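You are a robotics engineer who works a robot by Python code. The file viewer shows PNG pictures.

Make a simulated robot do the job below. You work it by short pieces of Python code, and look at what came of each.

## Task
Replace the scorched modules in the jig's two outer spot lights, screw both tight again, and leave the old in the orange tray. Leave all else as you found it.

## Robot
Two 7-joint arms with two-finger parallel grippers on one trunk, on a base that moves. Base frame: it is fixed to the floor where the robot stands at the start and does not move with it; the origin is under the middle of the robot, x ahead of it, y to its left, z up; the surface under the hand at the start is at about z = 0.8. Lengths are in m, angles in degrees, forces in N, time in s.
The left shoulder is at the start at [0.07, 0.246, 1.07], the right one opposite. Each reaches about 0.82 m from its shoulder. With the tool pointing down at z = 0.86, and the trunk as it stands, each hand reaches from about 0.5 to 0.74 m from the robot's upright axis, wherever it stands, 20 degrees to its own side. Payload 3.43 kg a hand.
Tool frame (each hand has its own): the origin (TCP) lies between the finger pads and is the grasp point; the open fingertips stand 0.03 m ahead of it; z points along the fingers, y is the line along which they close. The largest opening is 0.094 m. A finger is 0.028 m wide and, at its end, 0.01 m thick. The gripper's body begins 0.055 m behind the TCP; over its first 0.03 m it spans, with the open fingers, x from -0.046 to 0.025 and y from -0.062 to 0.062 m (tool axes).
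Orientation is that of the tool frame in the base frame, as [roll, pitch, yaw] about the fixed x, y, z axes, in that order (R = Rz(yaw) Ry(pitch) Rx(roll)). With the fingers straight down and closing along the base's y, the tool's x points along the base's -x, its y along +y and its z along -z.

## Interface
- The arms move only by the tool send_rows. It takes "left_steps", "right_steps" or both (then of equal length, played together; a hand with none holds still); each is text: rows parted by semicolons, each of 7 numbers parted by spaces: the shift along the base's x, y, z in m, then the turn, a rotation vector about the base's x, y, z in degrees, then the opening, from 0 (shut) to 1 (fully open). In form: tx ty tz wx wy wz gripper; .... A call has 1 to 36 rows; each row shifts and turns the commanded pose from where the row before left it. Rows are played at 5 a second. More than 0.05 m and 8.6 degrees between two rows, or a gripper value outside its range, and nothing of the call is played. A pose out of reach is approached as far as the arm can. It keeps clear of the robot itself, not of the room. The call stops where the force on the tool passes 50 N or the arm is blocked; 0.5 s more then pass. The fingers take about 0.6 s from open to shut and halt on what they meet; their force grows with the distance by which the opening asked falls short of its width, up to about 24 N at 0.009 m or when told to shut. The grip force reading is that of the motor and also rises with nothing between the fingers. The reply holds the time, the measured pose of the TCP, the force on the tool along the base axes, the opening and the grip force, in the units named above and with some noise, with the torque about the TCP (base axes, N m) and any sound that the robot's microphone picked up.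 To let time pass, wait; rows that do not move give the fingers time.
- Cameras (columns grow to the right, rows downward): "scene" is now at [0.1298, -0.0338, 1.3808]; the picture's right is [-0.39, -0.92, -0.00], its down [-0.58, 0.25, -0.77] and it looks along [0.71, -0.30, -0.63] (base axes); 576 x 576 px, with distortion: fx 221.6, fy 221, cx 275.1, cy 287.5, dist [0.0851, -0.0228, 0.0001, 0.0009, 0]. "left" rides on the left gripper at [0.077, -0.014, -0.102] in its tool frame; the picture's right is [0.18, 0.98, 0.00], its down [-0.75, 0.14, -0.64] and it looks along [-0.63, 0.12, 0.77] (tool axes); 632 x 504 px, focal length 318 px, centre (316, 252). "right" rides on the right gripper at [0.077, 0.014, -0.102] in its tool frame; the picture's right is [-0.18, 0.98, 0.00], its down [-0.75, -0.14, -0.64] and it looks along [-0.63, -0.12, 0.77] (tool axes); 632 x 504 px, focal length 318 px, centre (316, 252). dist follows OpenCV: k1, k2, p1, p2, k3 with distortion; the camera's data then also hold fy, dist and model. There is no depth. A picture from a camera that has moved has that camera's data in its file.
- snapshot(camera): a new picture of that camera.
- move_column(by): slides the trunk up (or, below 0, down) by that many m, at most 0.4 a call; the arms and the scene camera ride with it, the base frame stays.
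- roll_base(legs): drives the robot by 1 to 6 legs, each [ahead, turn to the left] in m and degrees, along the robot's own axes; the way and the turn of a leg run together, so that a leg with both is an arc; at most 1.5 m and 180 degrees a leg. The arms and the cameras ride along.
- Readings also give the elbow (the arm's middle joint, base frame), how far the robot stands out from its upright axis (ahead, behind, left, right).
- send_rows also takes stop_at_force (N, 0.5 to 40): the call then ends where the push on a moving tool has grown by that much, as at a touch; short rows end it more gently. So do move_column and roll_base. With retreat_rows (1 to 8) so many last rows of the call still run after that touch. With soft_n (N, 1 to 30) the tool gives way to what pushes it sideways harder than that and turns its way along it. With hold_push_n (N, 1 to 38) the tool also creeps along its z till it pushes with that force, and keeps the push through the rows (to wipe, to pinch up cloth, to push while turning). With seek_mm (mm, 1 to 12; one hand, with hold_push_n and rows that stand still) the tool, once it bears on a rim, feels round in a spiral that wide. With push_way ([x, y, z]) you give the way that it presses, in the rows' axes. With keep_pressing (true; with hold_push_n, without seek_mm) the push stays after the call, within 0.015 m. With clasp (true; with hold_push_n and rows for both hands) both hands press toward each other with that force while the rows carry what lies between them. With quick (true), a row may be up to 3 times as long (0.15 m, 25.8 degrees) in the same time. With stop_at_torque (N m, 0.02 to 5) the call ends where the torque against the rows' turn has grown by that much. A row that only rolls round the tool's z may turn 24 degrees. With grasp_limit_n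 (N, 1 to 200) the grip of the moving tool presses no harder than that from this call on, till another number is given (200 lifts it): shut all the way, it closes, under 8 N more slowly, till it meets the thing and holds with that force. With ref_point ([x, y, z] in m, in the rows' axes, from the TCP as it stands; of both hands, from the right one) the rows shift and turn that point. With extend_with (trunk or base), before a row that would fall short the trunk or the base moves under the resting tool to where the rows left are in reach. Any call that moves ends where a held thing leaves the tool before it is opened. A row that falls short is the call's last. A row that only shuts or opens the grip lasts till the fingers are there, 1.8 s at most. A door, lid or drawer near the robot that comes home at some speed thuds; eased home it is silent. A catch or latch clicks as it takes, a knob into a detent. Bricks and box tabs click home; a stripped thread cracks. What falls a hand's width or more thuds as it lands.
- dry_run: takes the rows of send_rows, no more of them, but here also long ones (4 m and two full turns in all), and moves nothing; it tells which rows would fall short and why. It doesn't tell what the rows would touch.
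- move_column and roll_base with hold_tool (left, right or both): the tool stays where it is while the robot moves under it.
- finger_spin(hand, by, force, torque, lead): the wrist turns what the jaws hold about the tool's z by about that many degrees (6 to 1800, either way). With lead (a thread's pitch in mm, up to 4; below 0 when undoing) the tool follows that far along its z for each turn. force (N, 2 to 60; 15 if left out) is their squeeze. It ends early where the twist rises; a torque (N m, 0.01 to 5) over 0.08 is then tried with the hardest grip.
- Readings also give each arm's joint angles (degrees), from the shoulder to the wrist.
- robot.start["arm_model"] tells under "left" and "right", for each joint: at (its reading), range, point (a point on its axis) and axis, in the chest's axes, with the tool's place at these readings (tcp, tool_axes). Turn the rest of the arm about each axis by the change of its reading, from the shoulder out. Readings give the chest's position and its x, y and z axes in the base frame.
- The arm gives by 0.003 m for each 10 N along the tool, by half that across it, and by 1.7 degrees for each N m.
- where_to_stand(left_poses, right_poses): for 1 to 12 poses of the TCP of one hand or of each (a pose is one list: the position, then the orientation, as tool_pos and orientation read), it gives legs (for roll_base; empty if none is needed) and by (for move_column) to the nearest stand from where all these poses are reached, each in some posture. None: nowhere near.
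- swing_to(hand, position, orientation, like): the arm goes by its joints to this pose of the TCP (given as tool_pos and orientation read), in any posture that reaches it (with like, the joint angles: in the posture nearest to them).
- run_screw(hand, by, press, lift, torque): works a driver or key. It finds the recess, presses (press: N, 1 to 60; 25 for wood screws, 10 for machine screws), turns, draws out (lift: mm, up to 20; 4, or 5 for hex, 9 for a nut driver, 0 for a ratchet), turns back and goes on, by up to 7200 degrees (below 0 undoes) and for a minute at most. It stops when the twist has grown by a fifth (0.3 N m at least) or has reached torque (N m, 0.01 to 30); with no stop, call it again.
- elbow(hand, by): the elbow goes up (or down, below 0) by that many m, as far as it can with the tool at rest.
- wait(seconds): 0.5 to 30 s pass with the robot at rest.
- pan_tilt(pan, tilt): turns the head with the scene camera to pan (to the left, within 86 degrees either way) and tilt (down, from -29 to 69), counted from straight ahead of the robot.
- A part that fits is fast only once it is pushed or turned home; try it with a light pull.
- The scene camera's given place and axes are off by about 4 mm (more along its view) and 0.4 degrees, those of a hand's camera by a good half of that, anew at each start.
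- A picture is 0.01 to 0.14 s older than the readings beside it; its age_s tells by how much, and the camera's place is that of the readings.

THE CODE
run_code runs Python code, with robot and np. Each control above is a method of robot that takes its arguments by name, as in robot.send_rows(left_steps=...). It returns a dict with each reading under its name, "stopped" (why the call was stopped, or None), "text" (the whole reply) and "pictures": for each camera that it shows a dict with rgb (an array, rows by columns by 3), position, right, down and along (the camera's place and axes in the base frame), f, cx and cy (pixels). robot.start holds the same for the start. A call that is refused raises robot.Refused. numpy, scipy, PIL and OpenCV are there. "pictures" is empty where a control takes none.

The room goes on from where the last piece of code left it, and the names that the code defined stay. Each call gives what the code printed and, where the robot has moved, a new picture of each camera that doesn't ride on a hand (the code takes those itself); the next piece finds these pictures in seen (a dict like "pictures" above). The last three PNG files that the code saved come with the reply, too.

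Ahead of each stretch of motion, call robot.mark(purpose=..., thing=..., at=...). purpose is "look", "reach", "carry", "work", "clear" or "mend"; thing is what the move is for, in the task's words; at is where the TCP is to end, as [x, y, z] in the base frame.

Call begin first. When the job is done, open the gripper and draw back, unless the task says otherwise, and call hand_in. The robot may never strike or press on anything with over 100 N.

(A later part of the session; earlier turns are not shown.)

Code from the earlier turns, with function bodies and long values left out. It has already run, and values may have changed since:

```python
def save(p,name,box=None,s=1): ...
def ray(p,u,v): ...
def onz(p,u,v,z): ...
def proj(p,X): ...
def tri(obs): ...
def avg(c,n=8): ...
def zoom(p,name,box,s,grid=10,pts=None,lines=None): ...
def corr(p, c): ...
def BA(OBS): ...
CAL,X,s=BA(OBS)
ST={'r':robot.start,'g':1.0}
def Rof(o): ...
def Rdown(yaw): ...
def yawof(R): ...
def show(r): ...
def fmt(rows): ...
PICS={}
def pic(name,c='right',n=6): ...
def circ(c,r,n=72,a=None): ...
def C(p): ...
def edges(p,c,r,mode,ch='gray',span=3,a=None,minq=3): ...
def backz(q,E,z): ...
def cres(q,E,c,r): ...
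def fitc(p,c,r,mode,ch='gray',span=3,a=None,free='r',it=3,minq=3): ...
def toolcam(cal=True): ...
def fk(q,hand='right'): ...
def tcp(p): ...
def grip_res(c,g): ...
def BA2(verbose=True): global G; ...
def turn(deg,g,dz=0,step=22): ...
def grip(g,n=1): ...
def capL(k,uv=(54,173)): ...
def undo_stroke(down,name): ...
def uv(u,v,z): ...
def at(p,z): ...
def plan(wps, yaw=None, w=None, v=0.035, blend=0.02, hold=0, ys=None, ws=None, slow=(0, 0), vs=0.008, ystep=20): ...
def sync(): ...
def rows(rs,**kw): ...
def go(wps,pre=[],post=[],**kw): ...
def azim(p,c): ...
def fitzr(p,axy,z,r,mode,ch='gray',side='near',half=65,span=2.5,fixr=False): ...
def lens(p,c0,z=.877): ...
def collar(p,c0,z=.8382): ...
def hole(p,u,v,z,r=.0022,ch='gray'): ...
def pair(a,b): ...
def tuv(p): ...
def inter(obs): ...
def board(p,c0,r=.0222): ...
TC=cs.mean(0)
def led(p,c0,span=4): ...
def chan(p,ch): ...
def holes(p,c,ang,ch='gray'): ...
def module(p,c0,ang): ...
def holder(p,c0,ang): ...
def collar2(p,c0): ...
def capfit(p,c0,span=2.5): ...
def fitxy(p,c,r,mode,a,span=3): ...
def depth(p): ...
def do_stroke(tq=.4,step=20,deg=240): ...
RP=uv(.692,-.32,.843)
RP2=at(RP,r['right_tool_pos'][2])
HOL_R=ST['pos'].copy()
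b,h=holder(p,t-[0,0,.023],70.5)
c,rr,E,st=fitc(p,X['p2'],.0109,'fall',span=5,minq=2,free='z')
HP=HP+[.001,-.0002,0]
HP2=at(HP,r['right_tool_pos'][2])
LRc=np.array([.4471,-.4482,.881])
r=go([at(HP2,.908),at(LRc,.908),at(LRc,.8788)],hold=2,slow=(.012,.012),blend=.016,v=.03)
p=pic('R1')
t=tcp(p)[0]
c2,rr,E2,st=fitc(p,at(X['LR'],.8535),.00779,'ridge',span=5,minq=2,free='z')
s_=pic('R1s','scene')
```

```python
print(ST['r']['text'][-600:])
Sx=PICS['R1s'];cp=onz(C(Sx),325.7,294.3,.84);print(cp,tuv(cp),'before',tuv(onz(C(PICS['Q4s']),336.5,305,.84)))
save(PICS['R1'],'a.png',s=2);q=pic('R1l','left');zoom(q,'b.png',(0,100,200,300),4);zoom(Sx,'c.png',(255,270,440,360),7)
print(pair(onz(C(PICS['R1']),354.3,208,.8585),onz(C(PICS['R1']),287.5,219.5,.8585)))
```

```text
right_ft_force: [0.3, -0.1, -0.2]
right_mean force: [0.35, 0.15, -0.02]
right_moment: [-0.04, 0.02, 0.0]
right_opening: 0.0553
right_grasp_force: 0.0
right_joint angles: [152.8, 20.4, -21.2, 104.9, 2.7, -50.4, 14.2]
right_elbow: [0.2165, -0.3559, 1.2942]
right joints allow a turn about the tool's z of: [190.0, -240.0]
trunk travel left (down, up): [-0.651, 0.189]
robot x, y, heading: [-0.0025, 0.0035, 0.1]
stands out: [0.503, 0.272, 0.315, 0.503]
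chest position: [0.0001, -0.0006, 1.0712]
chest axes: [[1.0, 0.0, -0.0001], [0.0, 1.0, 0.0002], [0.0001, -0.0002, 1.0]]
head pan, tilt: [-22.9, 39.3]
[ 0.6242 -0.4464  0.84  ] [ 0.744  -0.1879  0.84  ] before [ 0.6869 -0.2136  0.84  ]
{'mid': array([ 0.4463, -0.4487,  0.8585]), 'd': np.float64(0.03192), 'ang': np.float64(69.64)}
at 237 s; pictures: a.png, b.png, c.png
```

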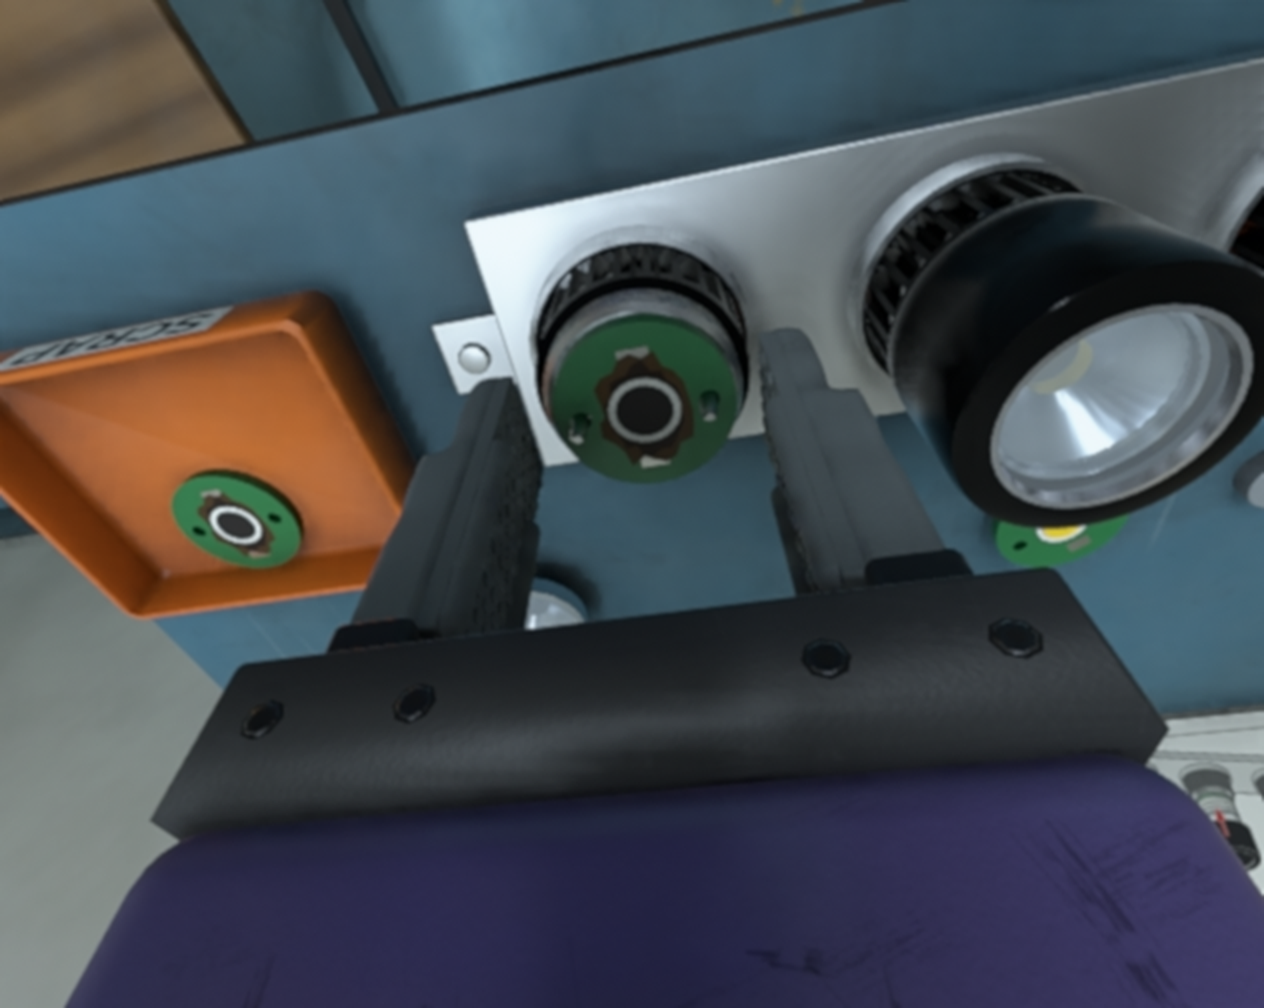

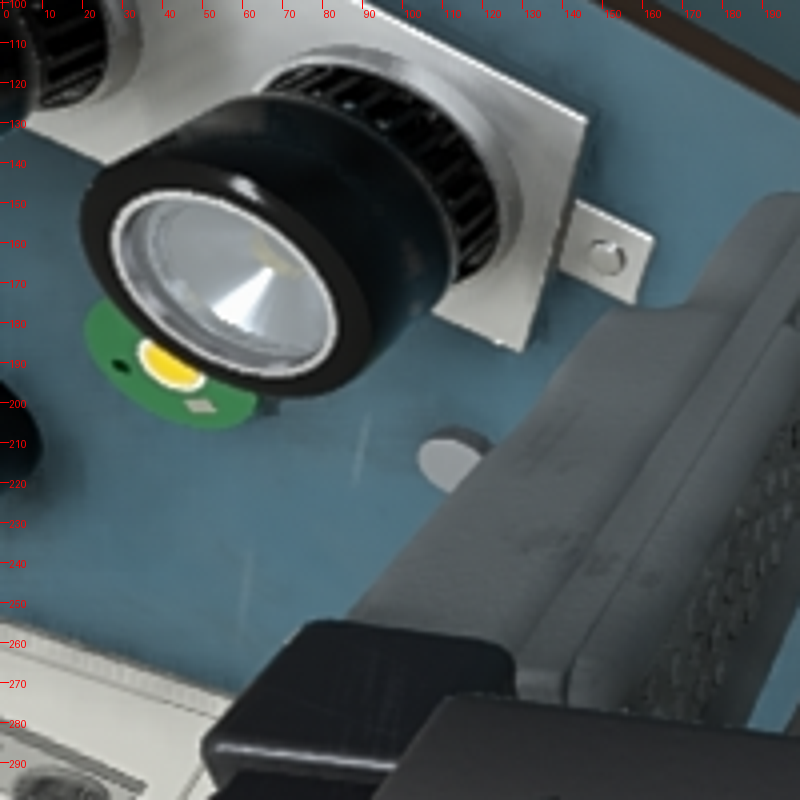

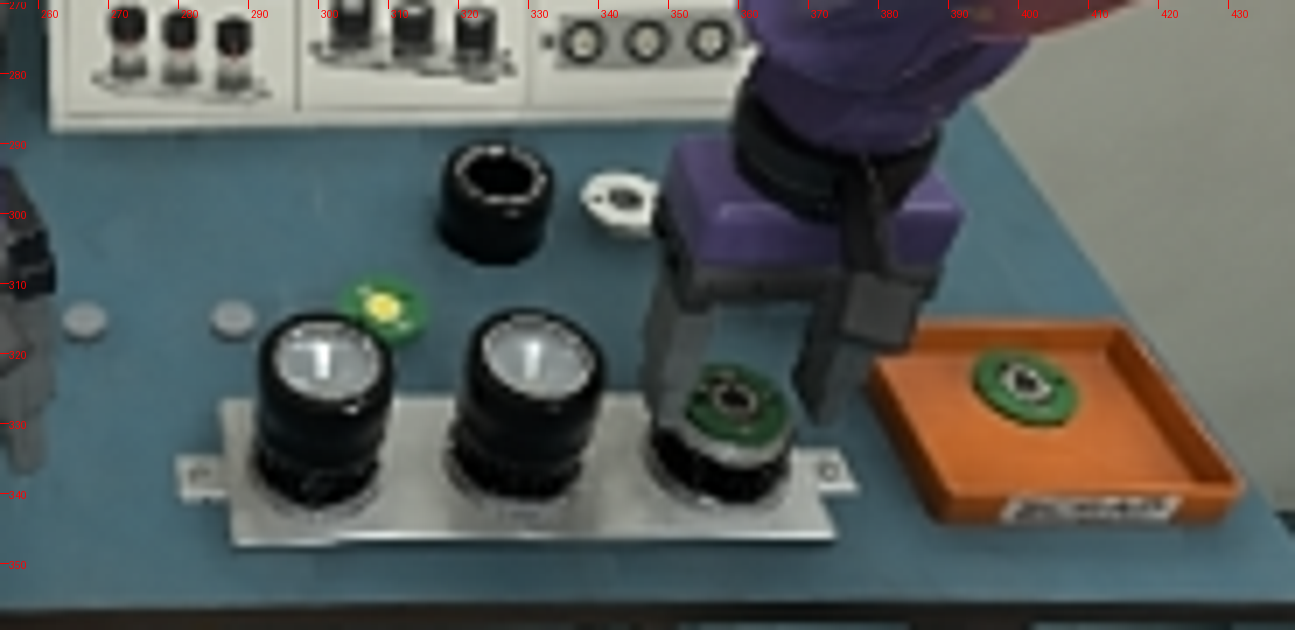

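```python
r=rows([[0,.0003,-.0016,0,0,0,ST['g']]]+grip(ST['g'])+grip(0,3),grasp_limit_n=10)
MOD_R=ST['pos'].copy()
p=pic('R2');t=tcp(p)[0];c2,rr,E2,st=fitc(p,at(X['LR'],.8535),.00779,'ridge',span=5,minq=2,free='z');print(t,c2-t,st,collar2(p,X['LR'])-t)
assert .04<r['right_opening']<.0455 and (c2-t)[2]>-.0272
T2=uv(TC[0]-.021,TC[1]+.014,.838)
robot.mark(purpose='carry',thing="right spot light's scorched module",at=list(at(T2,.834)))
r=go([at(MOD_R,.908),at(T2,.905),T2],v=.03,blend=.018,slow=(.013,0),vs=.004)
assert not r['stopped']
r=rows([[0,0,-.0015,0,0,0,0]]*6,stop_at_force=2)
p=pic('R3');save(p,'a.png',s=1.5);s_=pic('R3s','scene');zoom(s_,'c.png',(255,270,440,360),7)
```

```text
t 239.0 stopped None pos [0.4476, -0.4486, 0.8797] ori [-180.0, -0.7, 158.5] yaw -21.5 
  F [-0.7, 0.8, 1.5] M [0.01, -0.02, -0.01] open 0.0428 gf 9.3 q [152.4, 20.5, -21.1, 104.7, 2.7, -50.2, 14.1]
   ['right_mean force: [0.0, -0.15, 0.17]', "right joints allow a turn about the tool's z of: [190.0, -240.0]"]
[ 0.4473 -0.4489  0.8799] [-0.0007  0.0009 -0.0257] (72, 0.06) [-0.0002  0.0001 -0.0413]
t 242.1 stopped None pos [0.3964, -0.5792, 0.8397] ori [-180.0, -0.7, 158.5] yaw -21.5 
  F [-0.4, -1.2, -0.5] M [0.02, 0.03, 0.0] open 0.0428 gf 9.4 q [151.9, 37.2, -32.1, 93.9, -3.9, -51.1, 1.3]
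   ["right joints allow a turn about the tool's z of: [210.0, -200.0]"]
t 243.7 stopped stopped in row 6 (right hand): the force on the tool changed by as much as was asked; the commanded pose now lies on the row's line, as far along as the tool got pos [0.3976, -0.579, 0.8355] ori [-180.0, -0.6, 158.5] yaw -21.5 
  F [0.0, 0.1, -0.2] M [0.01, 0.03, 0.02] open 0.0428 gf 9.6 q [151.3, 37.4, -31.9, 93.9, -4.1, -50.2, 1.1]
   ["right joints allow a turn about the tool's z of: [210.0, -200.0]", "stopped in row 6 (right hand): the force on the tool changed by as much as was asked; the commanded pose now lies on the row's line, as far along as the tool got"]
at 244 s; pictures: scene, a.png, c.png
```

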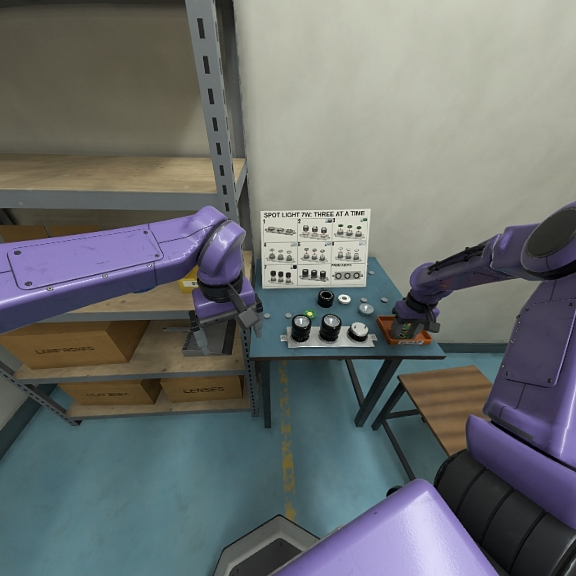

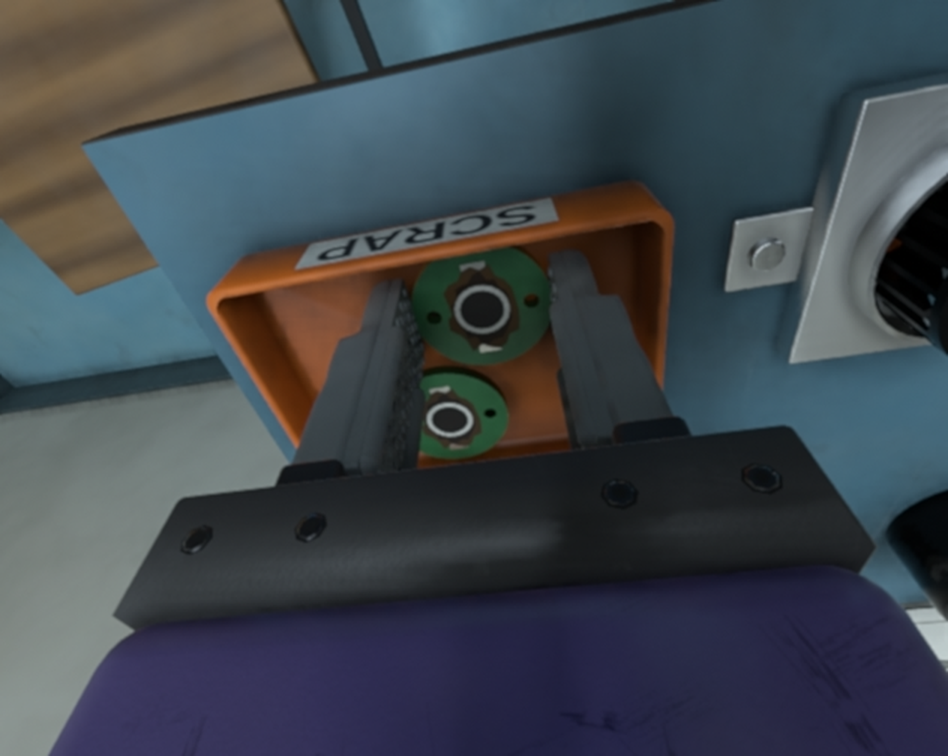

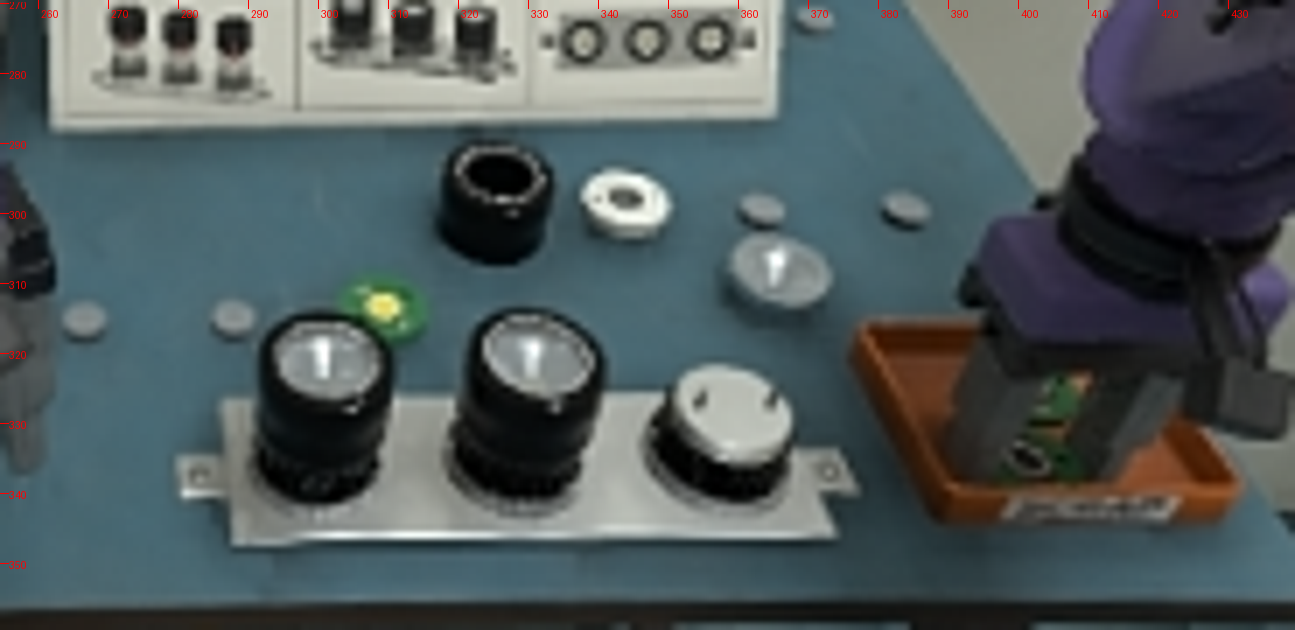

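```python
robot.mark(purpose='clear',thing="right spot light's scorched module",at=list(at(T2,.93)))
ST['pos']=at(T2,.835);ST['yaw']=-21.4
rows(grip(.055/.094))
m2=at(X['m2']+[.0005,-.0006,0],.8385)
robot.mark(purpose='reach',thing="new module",at=list(m2))
r=go([at(T2,.935),at(m2,.935),m2],yaw=-12,ys=(.08,.08),blend=.04,hold=2,slow=(.015,.012))
p=pic('S1');b,h=module(p,at(X['m2'],.8125),103.6);save(p,'a.png',s=2)
```

```text
t 244.2 stopped None pos [0.3977, -0.5792, 0.8351] ori [-180.0, -0.6, 158.5] yaw -21.5 
  F [0.4, 0.0, -0.7] M [0.02, 0.02, -0.01] open 0.055 gf 0.0 q [151.2, 37.5, -31.8, 93.9, -4.1, -50.2, 1.1]
   ['right_mean force: [0.12, 0.04, 0.16]', "right joints allow a turn about the tool's z of: [210.0, -200.0]"]
t 247.9 stopped None pos [0.5839, -0.3572, 0.838] ori [-179.9, -0.6, 168.0] yaw -12.0 
  F [-1.1, -0.2, -0.6] M [-0.01, 0.0, 0.02] open 0.055 gf 0.1 q [127.2, 12.0, -4.8, 76.0, 11.5, -59.5, 18.4]
   ['right_mean force: [-0.03, 0.23, -0.41]', "right joints allow a turn about the tool's z of: [170.0, -230.0]"]
led [ 0.0004  0.0001 -0.0246] 0.006617480979733416 board [ 0.0006  0.     -0.0256] 0.02242508179004734 (47, 0.25) holes [ 0.0008 -0.     -0.0256] 0.03132 103.42 yaw -12.106476306682497 tcp [ 0.5847 -0.3577  0.8381]
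at 248 s; pictures: scene, a.png
```

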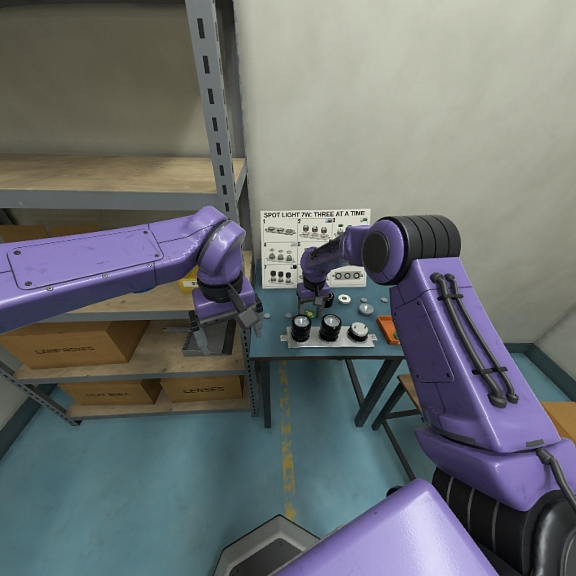

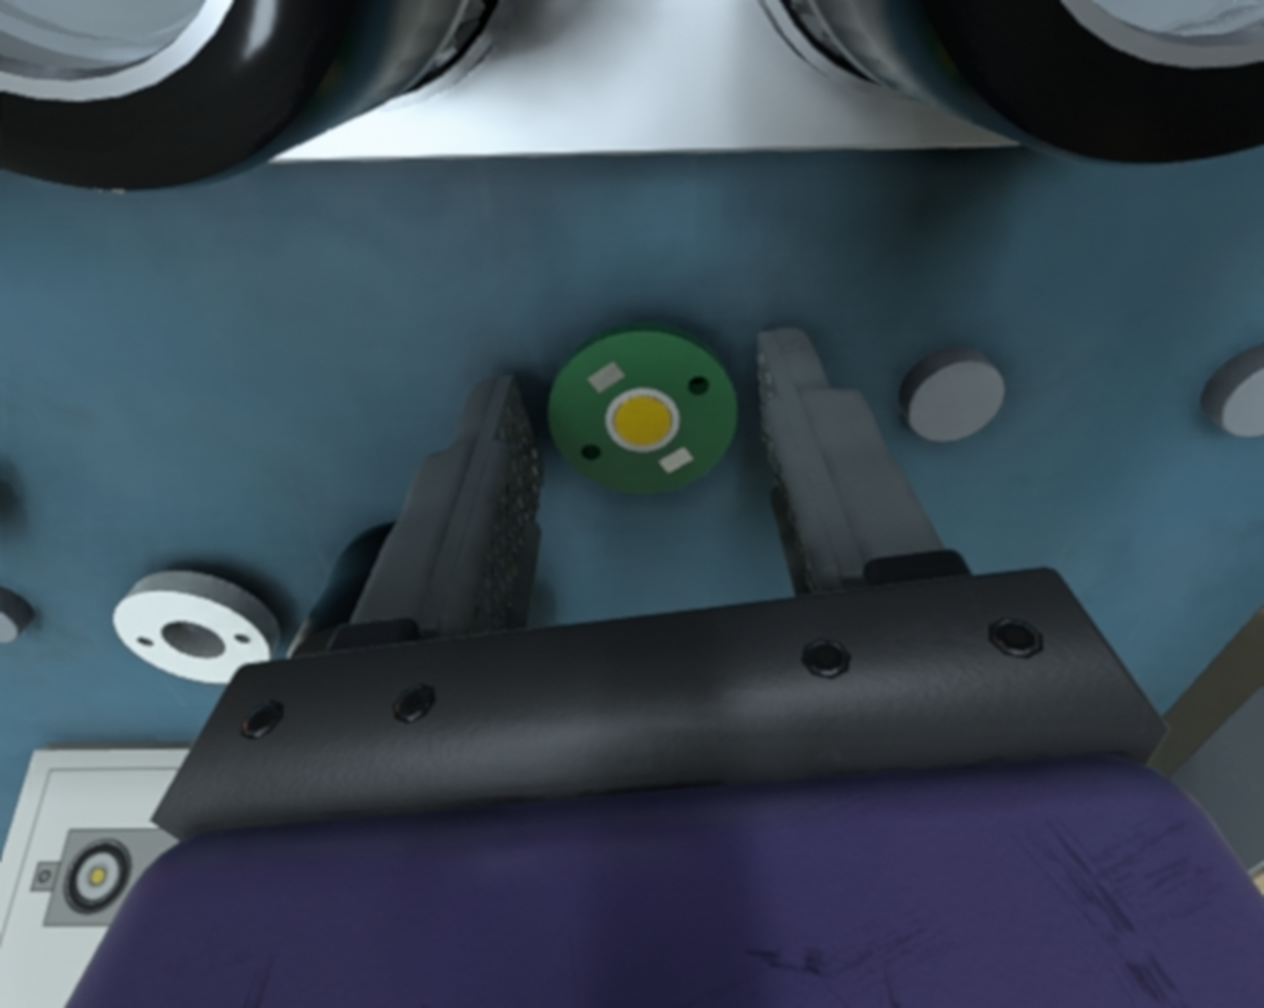

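```python
r=rows(grip(0,3),grasp_limit_n=10)
over=at(LRc+[-.0005,0,0],.8915)
robot.mark(purpose='carry',thing="new module",at=list(at(over,.879)))
r=go([at(m2,.932),at(over,.93),over],yaw=-45.6,ys=(.06,.02),v=.035,blend=.025,slow=(.008,.01),vs=.006,hold=3)
p=pic('S2');t=tcp(p)[0];b,h=module(p,t-[0,0,.0252],69.8);c1,c2=collar(p,X['LR'])[0],collar2(p,X['LR']);print('err',c1-h[0]['mid'],c2-h[0]['mid'])
zoom(p,'a.png',(210,90,430,290),5,pts=h[1:]);zoom(PICS['R2'],'b.png',(260,150,380,250),8)
```

```text
t 249.3 stopped None pos [0.5841, -0.3574, 0.8382] ori [-179.8, -0.6, 168.0] yaw -12.0 
  F [0.1, -0.7, 0.3] M [-0.02, -0.02, 0.01] open 0.0431 gf 8.8 q [127.1, 12.0, -4.8, 75.9, 11.5, -59.6, 18.4]
   ['right_mean force: [0.09, 0.12, 0.18]', "right joints allow a turn about the tool's z of: [170.0, -230.0]"]
t 252.6 stopped None pos [0.4456, -0.4484, 0.8914] ori [-179.9, -0.4, 134.2] yaw -45.8 
  F [-0.6, 0.0, -1.2] M [0.01, -0.01, 0.01] open 0.0431 gf 8.4 q [152.3, 15.2, -24.1, 105.1, 11.7, -51.2, 32.2]
   ['right_mean force: [0.19, 0.2, -0.19]', "right joints allow a turn about the tool's z of: [170.0, -270.0]"]
led [ 0.0005  0.0001 -0.0242] 0.00657633350258106 board [ 0.0008 -0.0005 -0.0252] 0.021563674031324708 (31, 0.26) holes [ 0.0006  0.     -0.0252] 0.03106 69.66 yaw -45.69761002551087 tcp [ 0.4452 -0.4469  0.8914]
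err [-0.     -0.0006 -0.028 ] [ 0.0003 -0.0012 -0.0299]
at 253 s; pictures: scene, a.png, b.png
```

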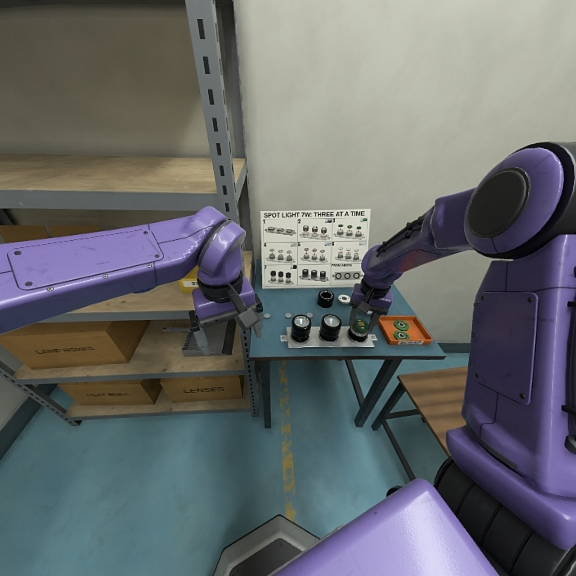

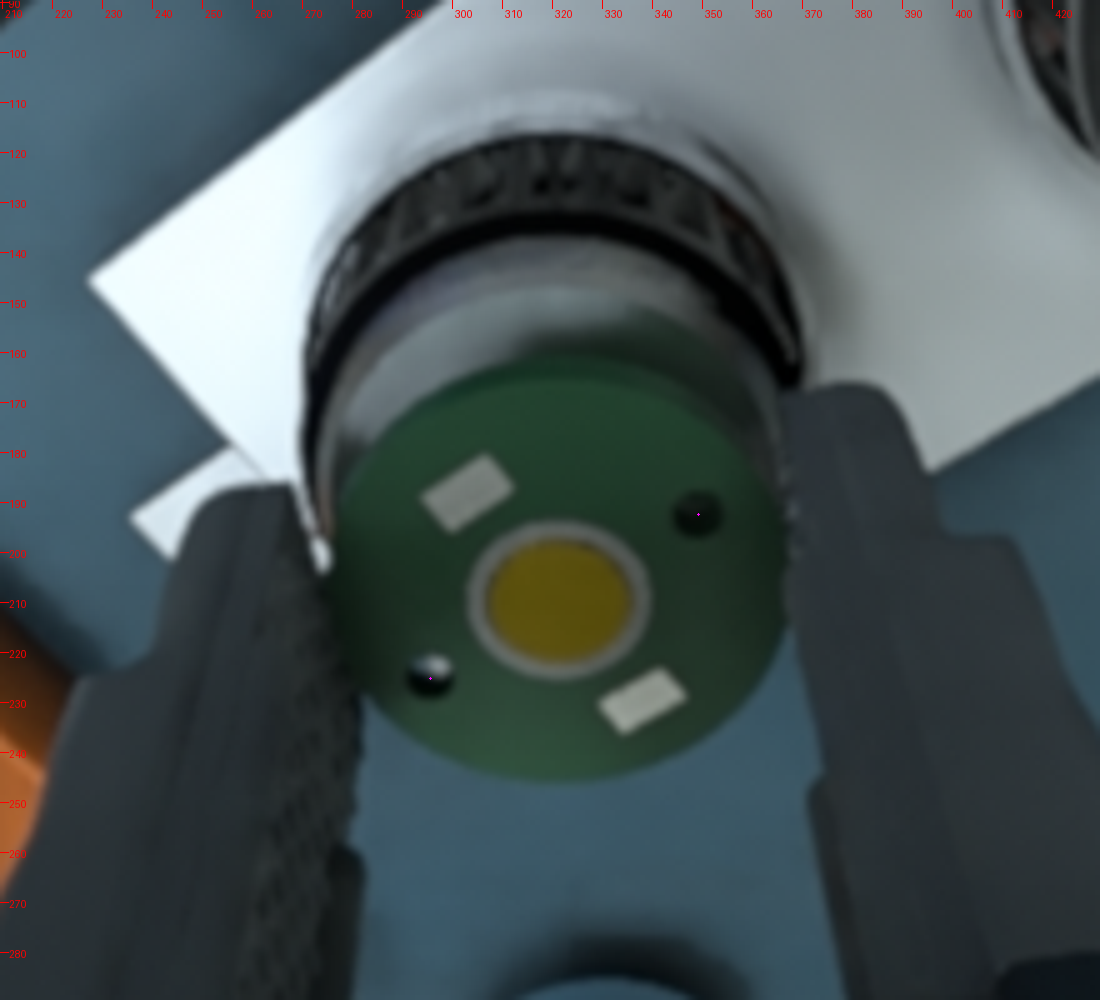

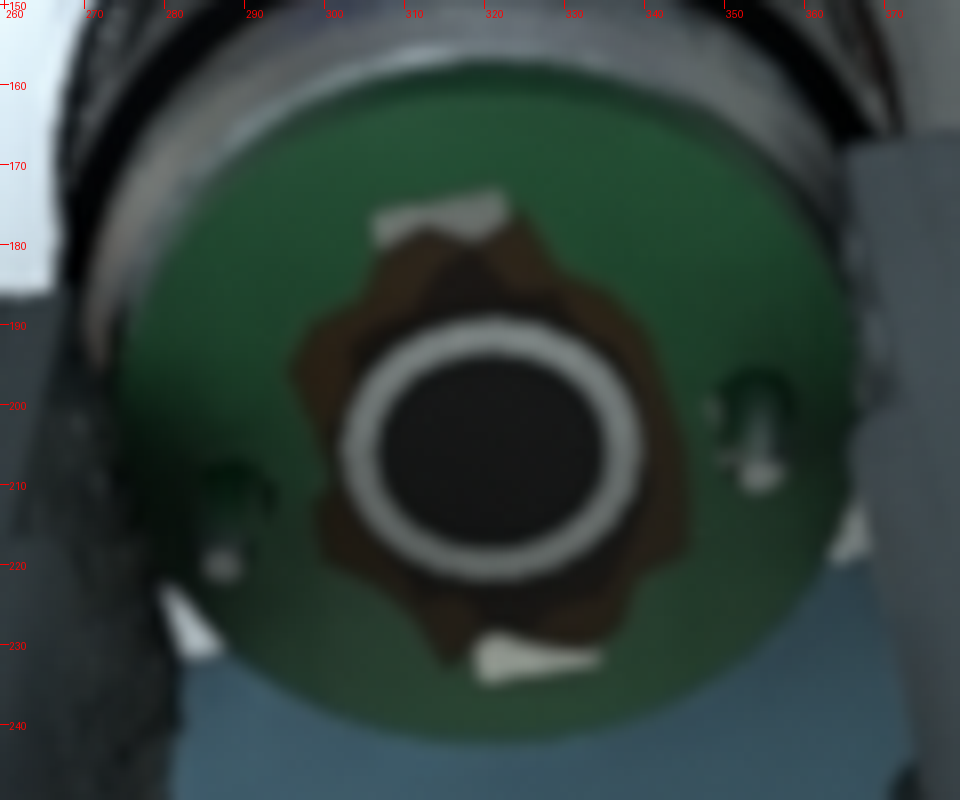

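```python
r=rows([[.0001,-.0006,-.0005,0,0,0,0]]+[[0,0,-.001,0,0,0,0]]*15+grip(0,2),stop_at_force=2.5)
p=pic('S3');t=tcp(p)[0];print(t,led(p,t-[0,0,.0245])[0]-t,collar2(p,X['LR'])-t)
zoom(p,'a.png',(210,90,430,290),5);s_=pic('S3s','scene');zoom(s_,'c.png',(295,275,385,345),9)
```

```text
t 256.4 stopped stopped in row 16 (right hand): the force on the tool changed by as much as was asked; the commanded pose now lies on the row's line, as far along as the tool got pos [0.4453, -0.4493, 0.8789] ori [-179.9, -0.4, 134.2] yaw -45.8 
  F [0.6, -0.3, 0.1] M [-0.01, 0.0, -0.02] open 0.0431 gf 9.2 q [150.6, 15.9, -23.9, 105.0, 11.2, -49.2, 31.4]
   ["right joints allow a turn about the tool's z of: [170.0, -260.0]", "stopped in row 16 (right hand): the force on the tool changed by as much as was asked; the commanded pose now lies on the row's line, as far along as the tool got"]
[ 0.4473 -0.4481  0.8787] [ 0.0006  0.     -0.0245] [ 0.0013 -0.0008 -0.0423]
at 256 s; pictures: scene, a.png, c.png
```

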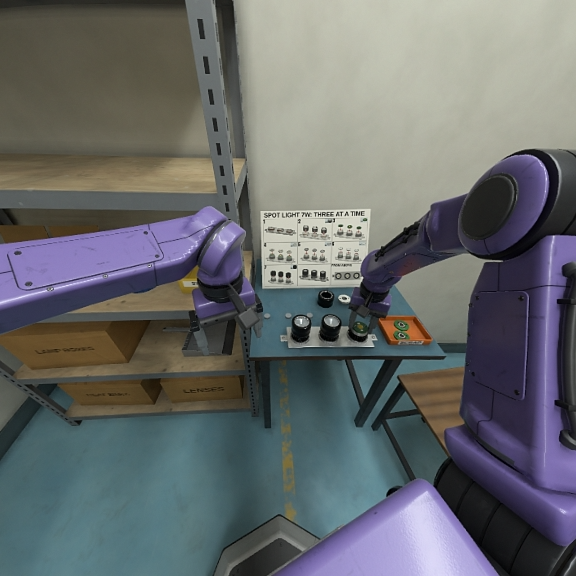

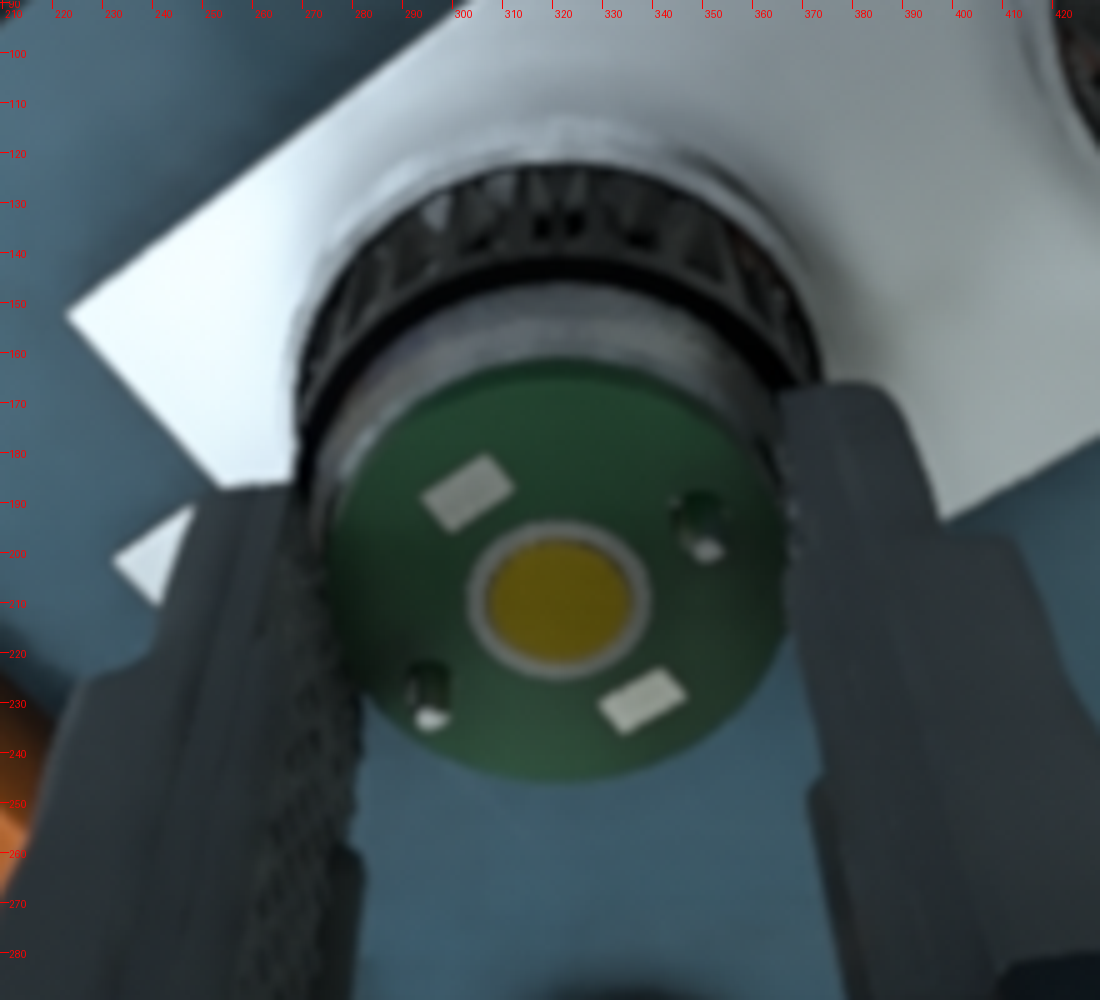

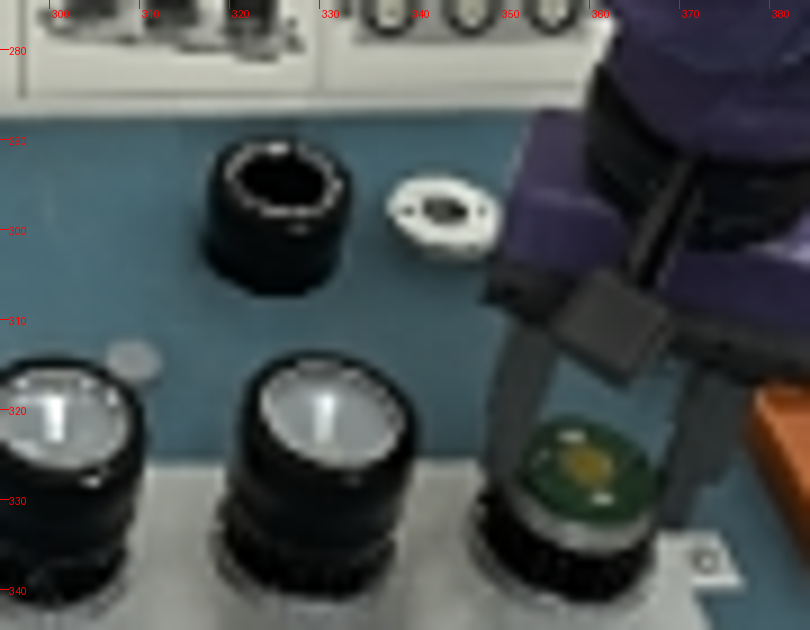

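```python
PINS=pair(onz(C(PICS['S3']),351,199.5,.8585),onz(C(PICS['S3']),295.6,233.3,.8585));print(PINS)
ST['pos']=np.array([.4467,-.4488,.879]);ST['yaw']=-45.6
robot.mark(purpose='clear',thing="new module",at=list(at(LRc,.91)))
rows(grip(.055/.094))
HP2=at(HP2,.8388)
robot.mark(purpose='reach',thing="right spot light's holder",at=list(HP2))
rs=plan([at(ST['pos'],.912),at(HP2,.912),HP2],yaw=-81.4,ys=(.03,.06),hold=2,slow=(.01,.02),blend=.018,v=.03);print(robot.dry_run(right_steps=fmt(rs))['text'])
r=rows(rs)
p=pic('T1');b,h=holder(p,at(tcp(p)[0],.8168),70.6);e=b-tcp(p)[0];save(p,'b.png',s=1.5)
if np.linalg.norm(e[:2])<.002 and not r['stopped']:
    rows(grip(0,3),grasp_limit_n=10)
    over=at(LRc,.8925)
    robot.mark(purpose='carry',thing="right spot light's holder",at=list(at(over,.883)))
    r=go([at(HP2,.91),at(over,.908),over],yaw=-81.4+PINS['ang']-h[0]['ang'],ys=(.05,.02),v=.03,slow=(.006,.01),vs=.006,hold=3,blend=.018)
    p=pic('T2');t=tcp(p)[0];b,h=holder(p,t+[0,0,e[2]],70);print('err',collar(p,X['LR'])[0]-h[0]['mid'],collar2(p,X['LR'])-h[0]['mid'])
zoom(p,'a.png',(210,90,430,290),5,pts=h[1:])
```

```text
{'mid': array([ 0.4489, -0.4488,  0.8585]), 'd': np.float64(0.03154), 'ang': np.float64(69.98)}
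t 256.9 stopped None pos [0.4455, -0.4495, 0.8786] ori [-179.9, -0.4, 134.2] yaw -45.8 
  F [-0.1, -0.1, 0.6] M [-0.01, 0.02, -0.05] open 0.0551 gf 0.1 q [150.5, 16.0, -23.9, 105.0, 11.2, -49.2, 31.4]
   ['right_mean force: [0.58, -0.12, 0.16]', "right joints allow a turn about the tool's z of: [170.0, -260.0]"]
every row is in reach
t 260.2 stopped None pos [0.6032, -0.516, 0.8391] ori [-179.9, -0.3, 98.4] yaw -81.6 
  F [0.0, -0.2, 0.5] M [-0.02, 0.0, 0.02] open 0.0551 gf 0.0 q [110.8, 21.6, -18.1, 44.1, 32.8, -78.1, 72.9]
   ['right_mean force: [0.09, 0.06, -0.56]', "right joints allow a turn about the tool's z of: [100.0, -270.0]"]
bore [ 0.      0.0008 -0.0223] 0.009131694189400503 (72, 0.15) rim [-0.      0.0008 -0.0223] 0.022235637745158448 (70, 0.17) holes [ 0.      0.0008 -0.0223] 0.03112 70.59 tcp [ 0.6039 -0.516   0.8391]
t 261.6 stopped None pos [0.6037, -0.5174, 0.8374] ori [-179.9, -0.3, 98.4] yaw -81.6 
  F [0.6, -0.5, -0.8] M [0.0, 0.0, 0.02] open 0.0435 gf 8.8 q [111.1, 21.5, -18.1, 44.6, 32.7, -77.9, 72.7]
   ['right_mean force: [0.03, 0.05, 0.12]', "right joints allow a turn about the tool's z of: [100.0, -270.0]"]
t 264.9 stopped None pos [0.4457, -0.4489, 0.8918] ori [-179.8, -0.5, 97.9] yaw -82.1 
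  F [-0.8, -0.1, 0.3] M [0.01, -0.01, -0.02] open 0.0435 gf 8.6 q [149.5, 9.6, -27.7, 104.9, 23.1, -52.0, 60.4]
   ['right_mean force: [0.09, -0.31, -0.1]', "right joints allow a turn about the tool's z of: [130.0, -300.0]"]
bore [ 0.0003  0.0009 -0.0223] 0.009173428121626956 (70, 0.17) rim [ 0.0003  0.0009 -0.0223] 0.022175911532501872 (49, 0.2) holes [ 0.0003  0.0009 -0.0223] 0.03115 70.1 tcp [ 0.4467 -0.4473  0.8922]
err [ 0.0005 -0.0021 -0.0317] [ 0.0005 -0.0021 -0.0316]
at 265 s; pictures: scene, b.png, a.png
```

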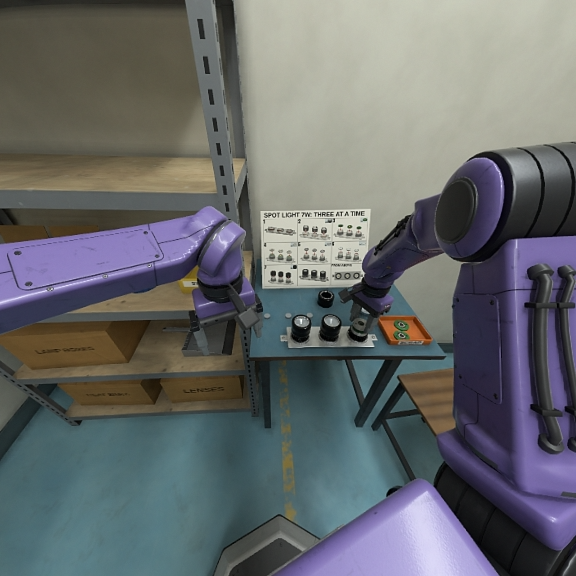

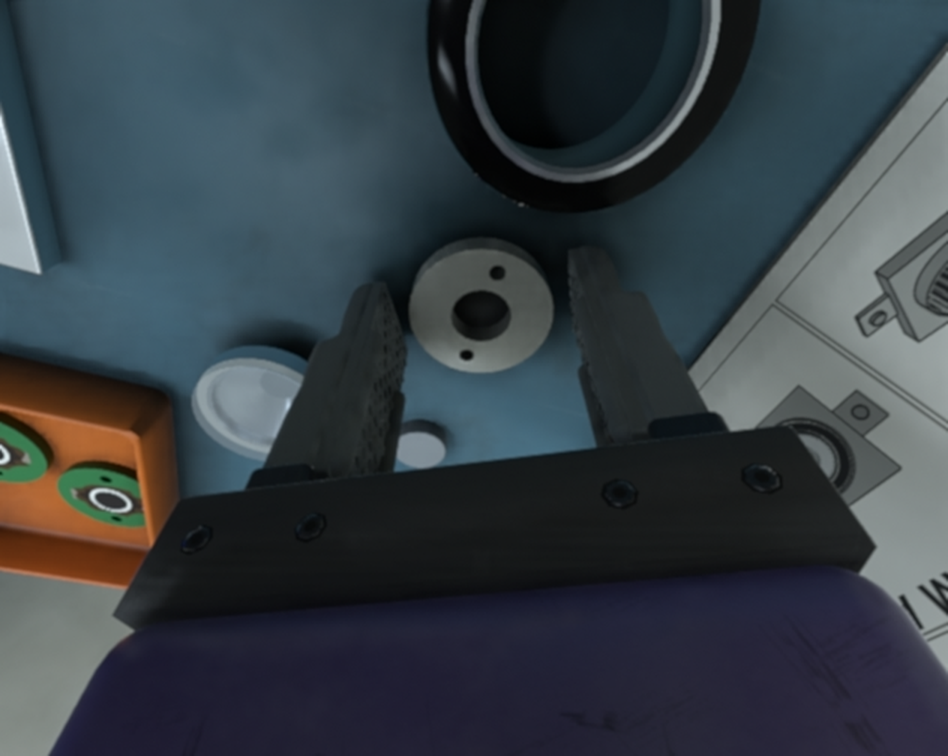

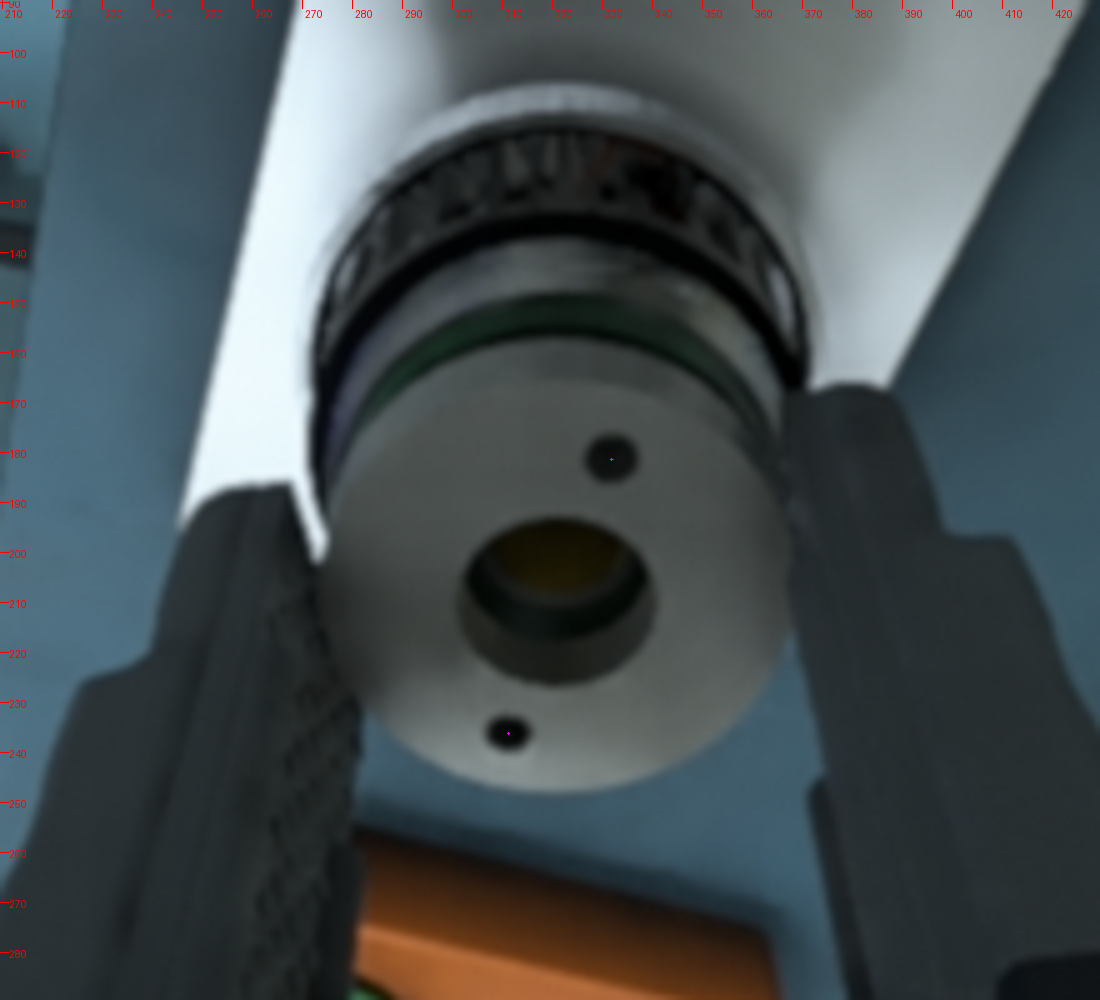

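```python
r=rows([[.0004,-.0017,-.001,0,0,0,0]]+grip(0,2))
p=pic('T3');t=tcp(p)[0];b,h=holder(p,t+[0,0,-.0222],70);err=.5*(collar(p,X['LR'])[0]+collar2(p,X['LR']))-h[0]['mid'];print('err',err)
if np.linalg.norm(err[:2])<.0013:
    r=rows([[.6*err[0],.6*err[1],-.0005,0,0,0,0]]+[[0,0,-.001,0,0,0,0]]*11+grip(0,2),stop_at_force=2.5)
    p=pic('T4');t=tcp(p)[0];holder(p,t+[0,0,-.0222],70);print(collar2(p,X['LR'])-t)
zoom(p,'a.png',(210,90,430,290),5);s_=pic('T4s','scene');zoom(s_,'c.png',(295,275,385,345),9)
print(fitc(PICS['T1'],uv(.747,-.189,.84),.0222,'fall',span=8,minq=8))
```

```text
t 265.6 stopped None pos [0.4468, -0.45, 0.8907] ori [-179.8, -0.5, 97.9] yaw -82.1 
  F [-0.5, 0.9, 0.3] M [0.01, 0.0, 0.02] open 0.0435 gf 8.0 q [149.2, 9.8, -27.7, 104.6, 23.1, -52.0, 60.3]
   ['right_mean force: [-0.07, -0.14, -0.12]', "right joints allow a turn about the tool's z of: [130.0, -300.0]"]
bore [ 0.0002  0.0009 -0.0222] 0.009156135604674301 (70, 0.19) rim [ 0.0002  0.0009 -0.0222] 0.02216985327441088 (51, 0.22) holes [ 0.0002  0.0009 -0.0222] 0.03116 70.15 tcp [ 0.447  -0.4482  0.8915]
err [-0.0003 -0.0008 -0.031 ]
t 268.6 stopped stopped in row 12 (right hand): the force on the tool changed by as much as was asked; the commanded pose now lies on the row's line, as far along as the tool got pos [0.4469, -0.4511, 0.8832] ori [-179.8, -0.6, 97.9] yaw -82.1 
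  F [0.1, 0.3, 1.6] M [0.0, -0.02, 0.02] open 0.0435 gf 8.5 q [148.3, 10.4, -27.6, 104.6, 22.9, -50.8, 59.7]
   ["right joints allow a turn about the tool's z of: [130.0, -300.0]", "stopped in row 12 (right hand): the force on the tool changed by as much as was asked; the commanded pose now lies on the row's line, as far along as the tool got"]
bore [ 0.0003  0.0009 -0.0222] 0.009182642922447326 (72, 0.16) rim [ 0.0002  0.0009 -0.0222] 0.022182201340106046 (50, 0.17) holes [ 0.0002  0.0011 -0.0222] 0.03101 70.1 tcp [ 0.4475 -0.4502  0.8831]
[ 0.0003  0.0015 -0.045 ]
(array([ 0.6251, -0.4462,  0.84  ]), np.float64(0.022313211370607332), array([[476.7328,  31.8574],
       [478.3169,  22.891 ],
       [479.8714,  13.838 ],
       [480.1181,   4.6206],
       [480.1181,  -4.6086],
       [313.7823,   2.8875],
       [311.7148,  12.0589],
       [310.6307,  21.191 ],
       [309.7671,  30.1276],
       [309.7969,  38.8724],
       [310.5929,  47.3268],
       [311.727 ,  55.4845],
       [313.563 ,  63.2526],
       [315.5883,  70.7307],
       [318.6188,  77.5932],
       [321.7792,  84.1306],
       [325.5323,  90.0899],
       [329.6213,  95.5678],
       [333.9125, 100.6653],
       [338.77  , 104.9907],
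       [343.6271, 109.1258],
       [348.9796, 112.3978],
       [354.4319, 115.3357],
       [360.1981, 117.4447],
       [366.0403, 119.2298],
       [372.0486, 120.3608],
       [378.1504, 121.1817],
       [384.3669, 121.1936],
       [390.6101, 120.4467],
       [396.961 , 119.6842],
       [403.221 , 117.8734],
       [409.5569, 115.841 ],
       [415.7535, 113.0209],
       [421.9315, 109.7868],
       [428.0036, 106.0039],
       [433.8432, 101.5615],
       [439.5956,  96.7089],
       [445.1033,  91.2991],
       [450.3995,  85.4171],
       [455.2895,  78.9552],
       [460.0559,  72.1708],
       [464.1987,  64.7871],
       [468.1484,  57.1143],
       [471.555 ,  49.0197],
       [474.3677,  40.563 ]]), (45, 0.1))
at 269 s; pictures: scene, a.png, c.png
```

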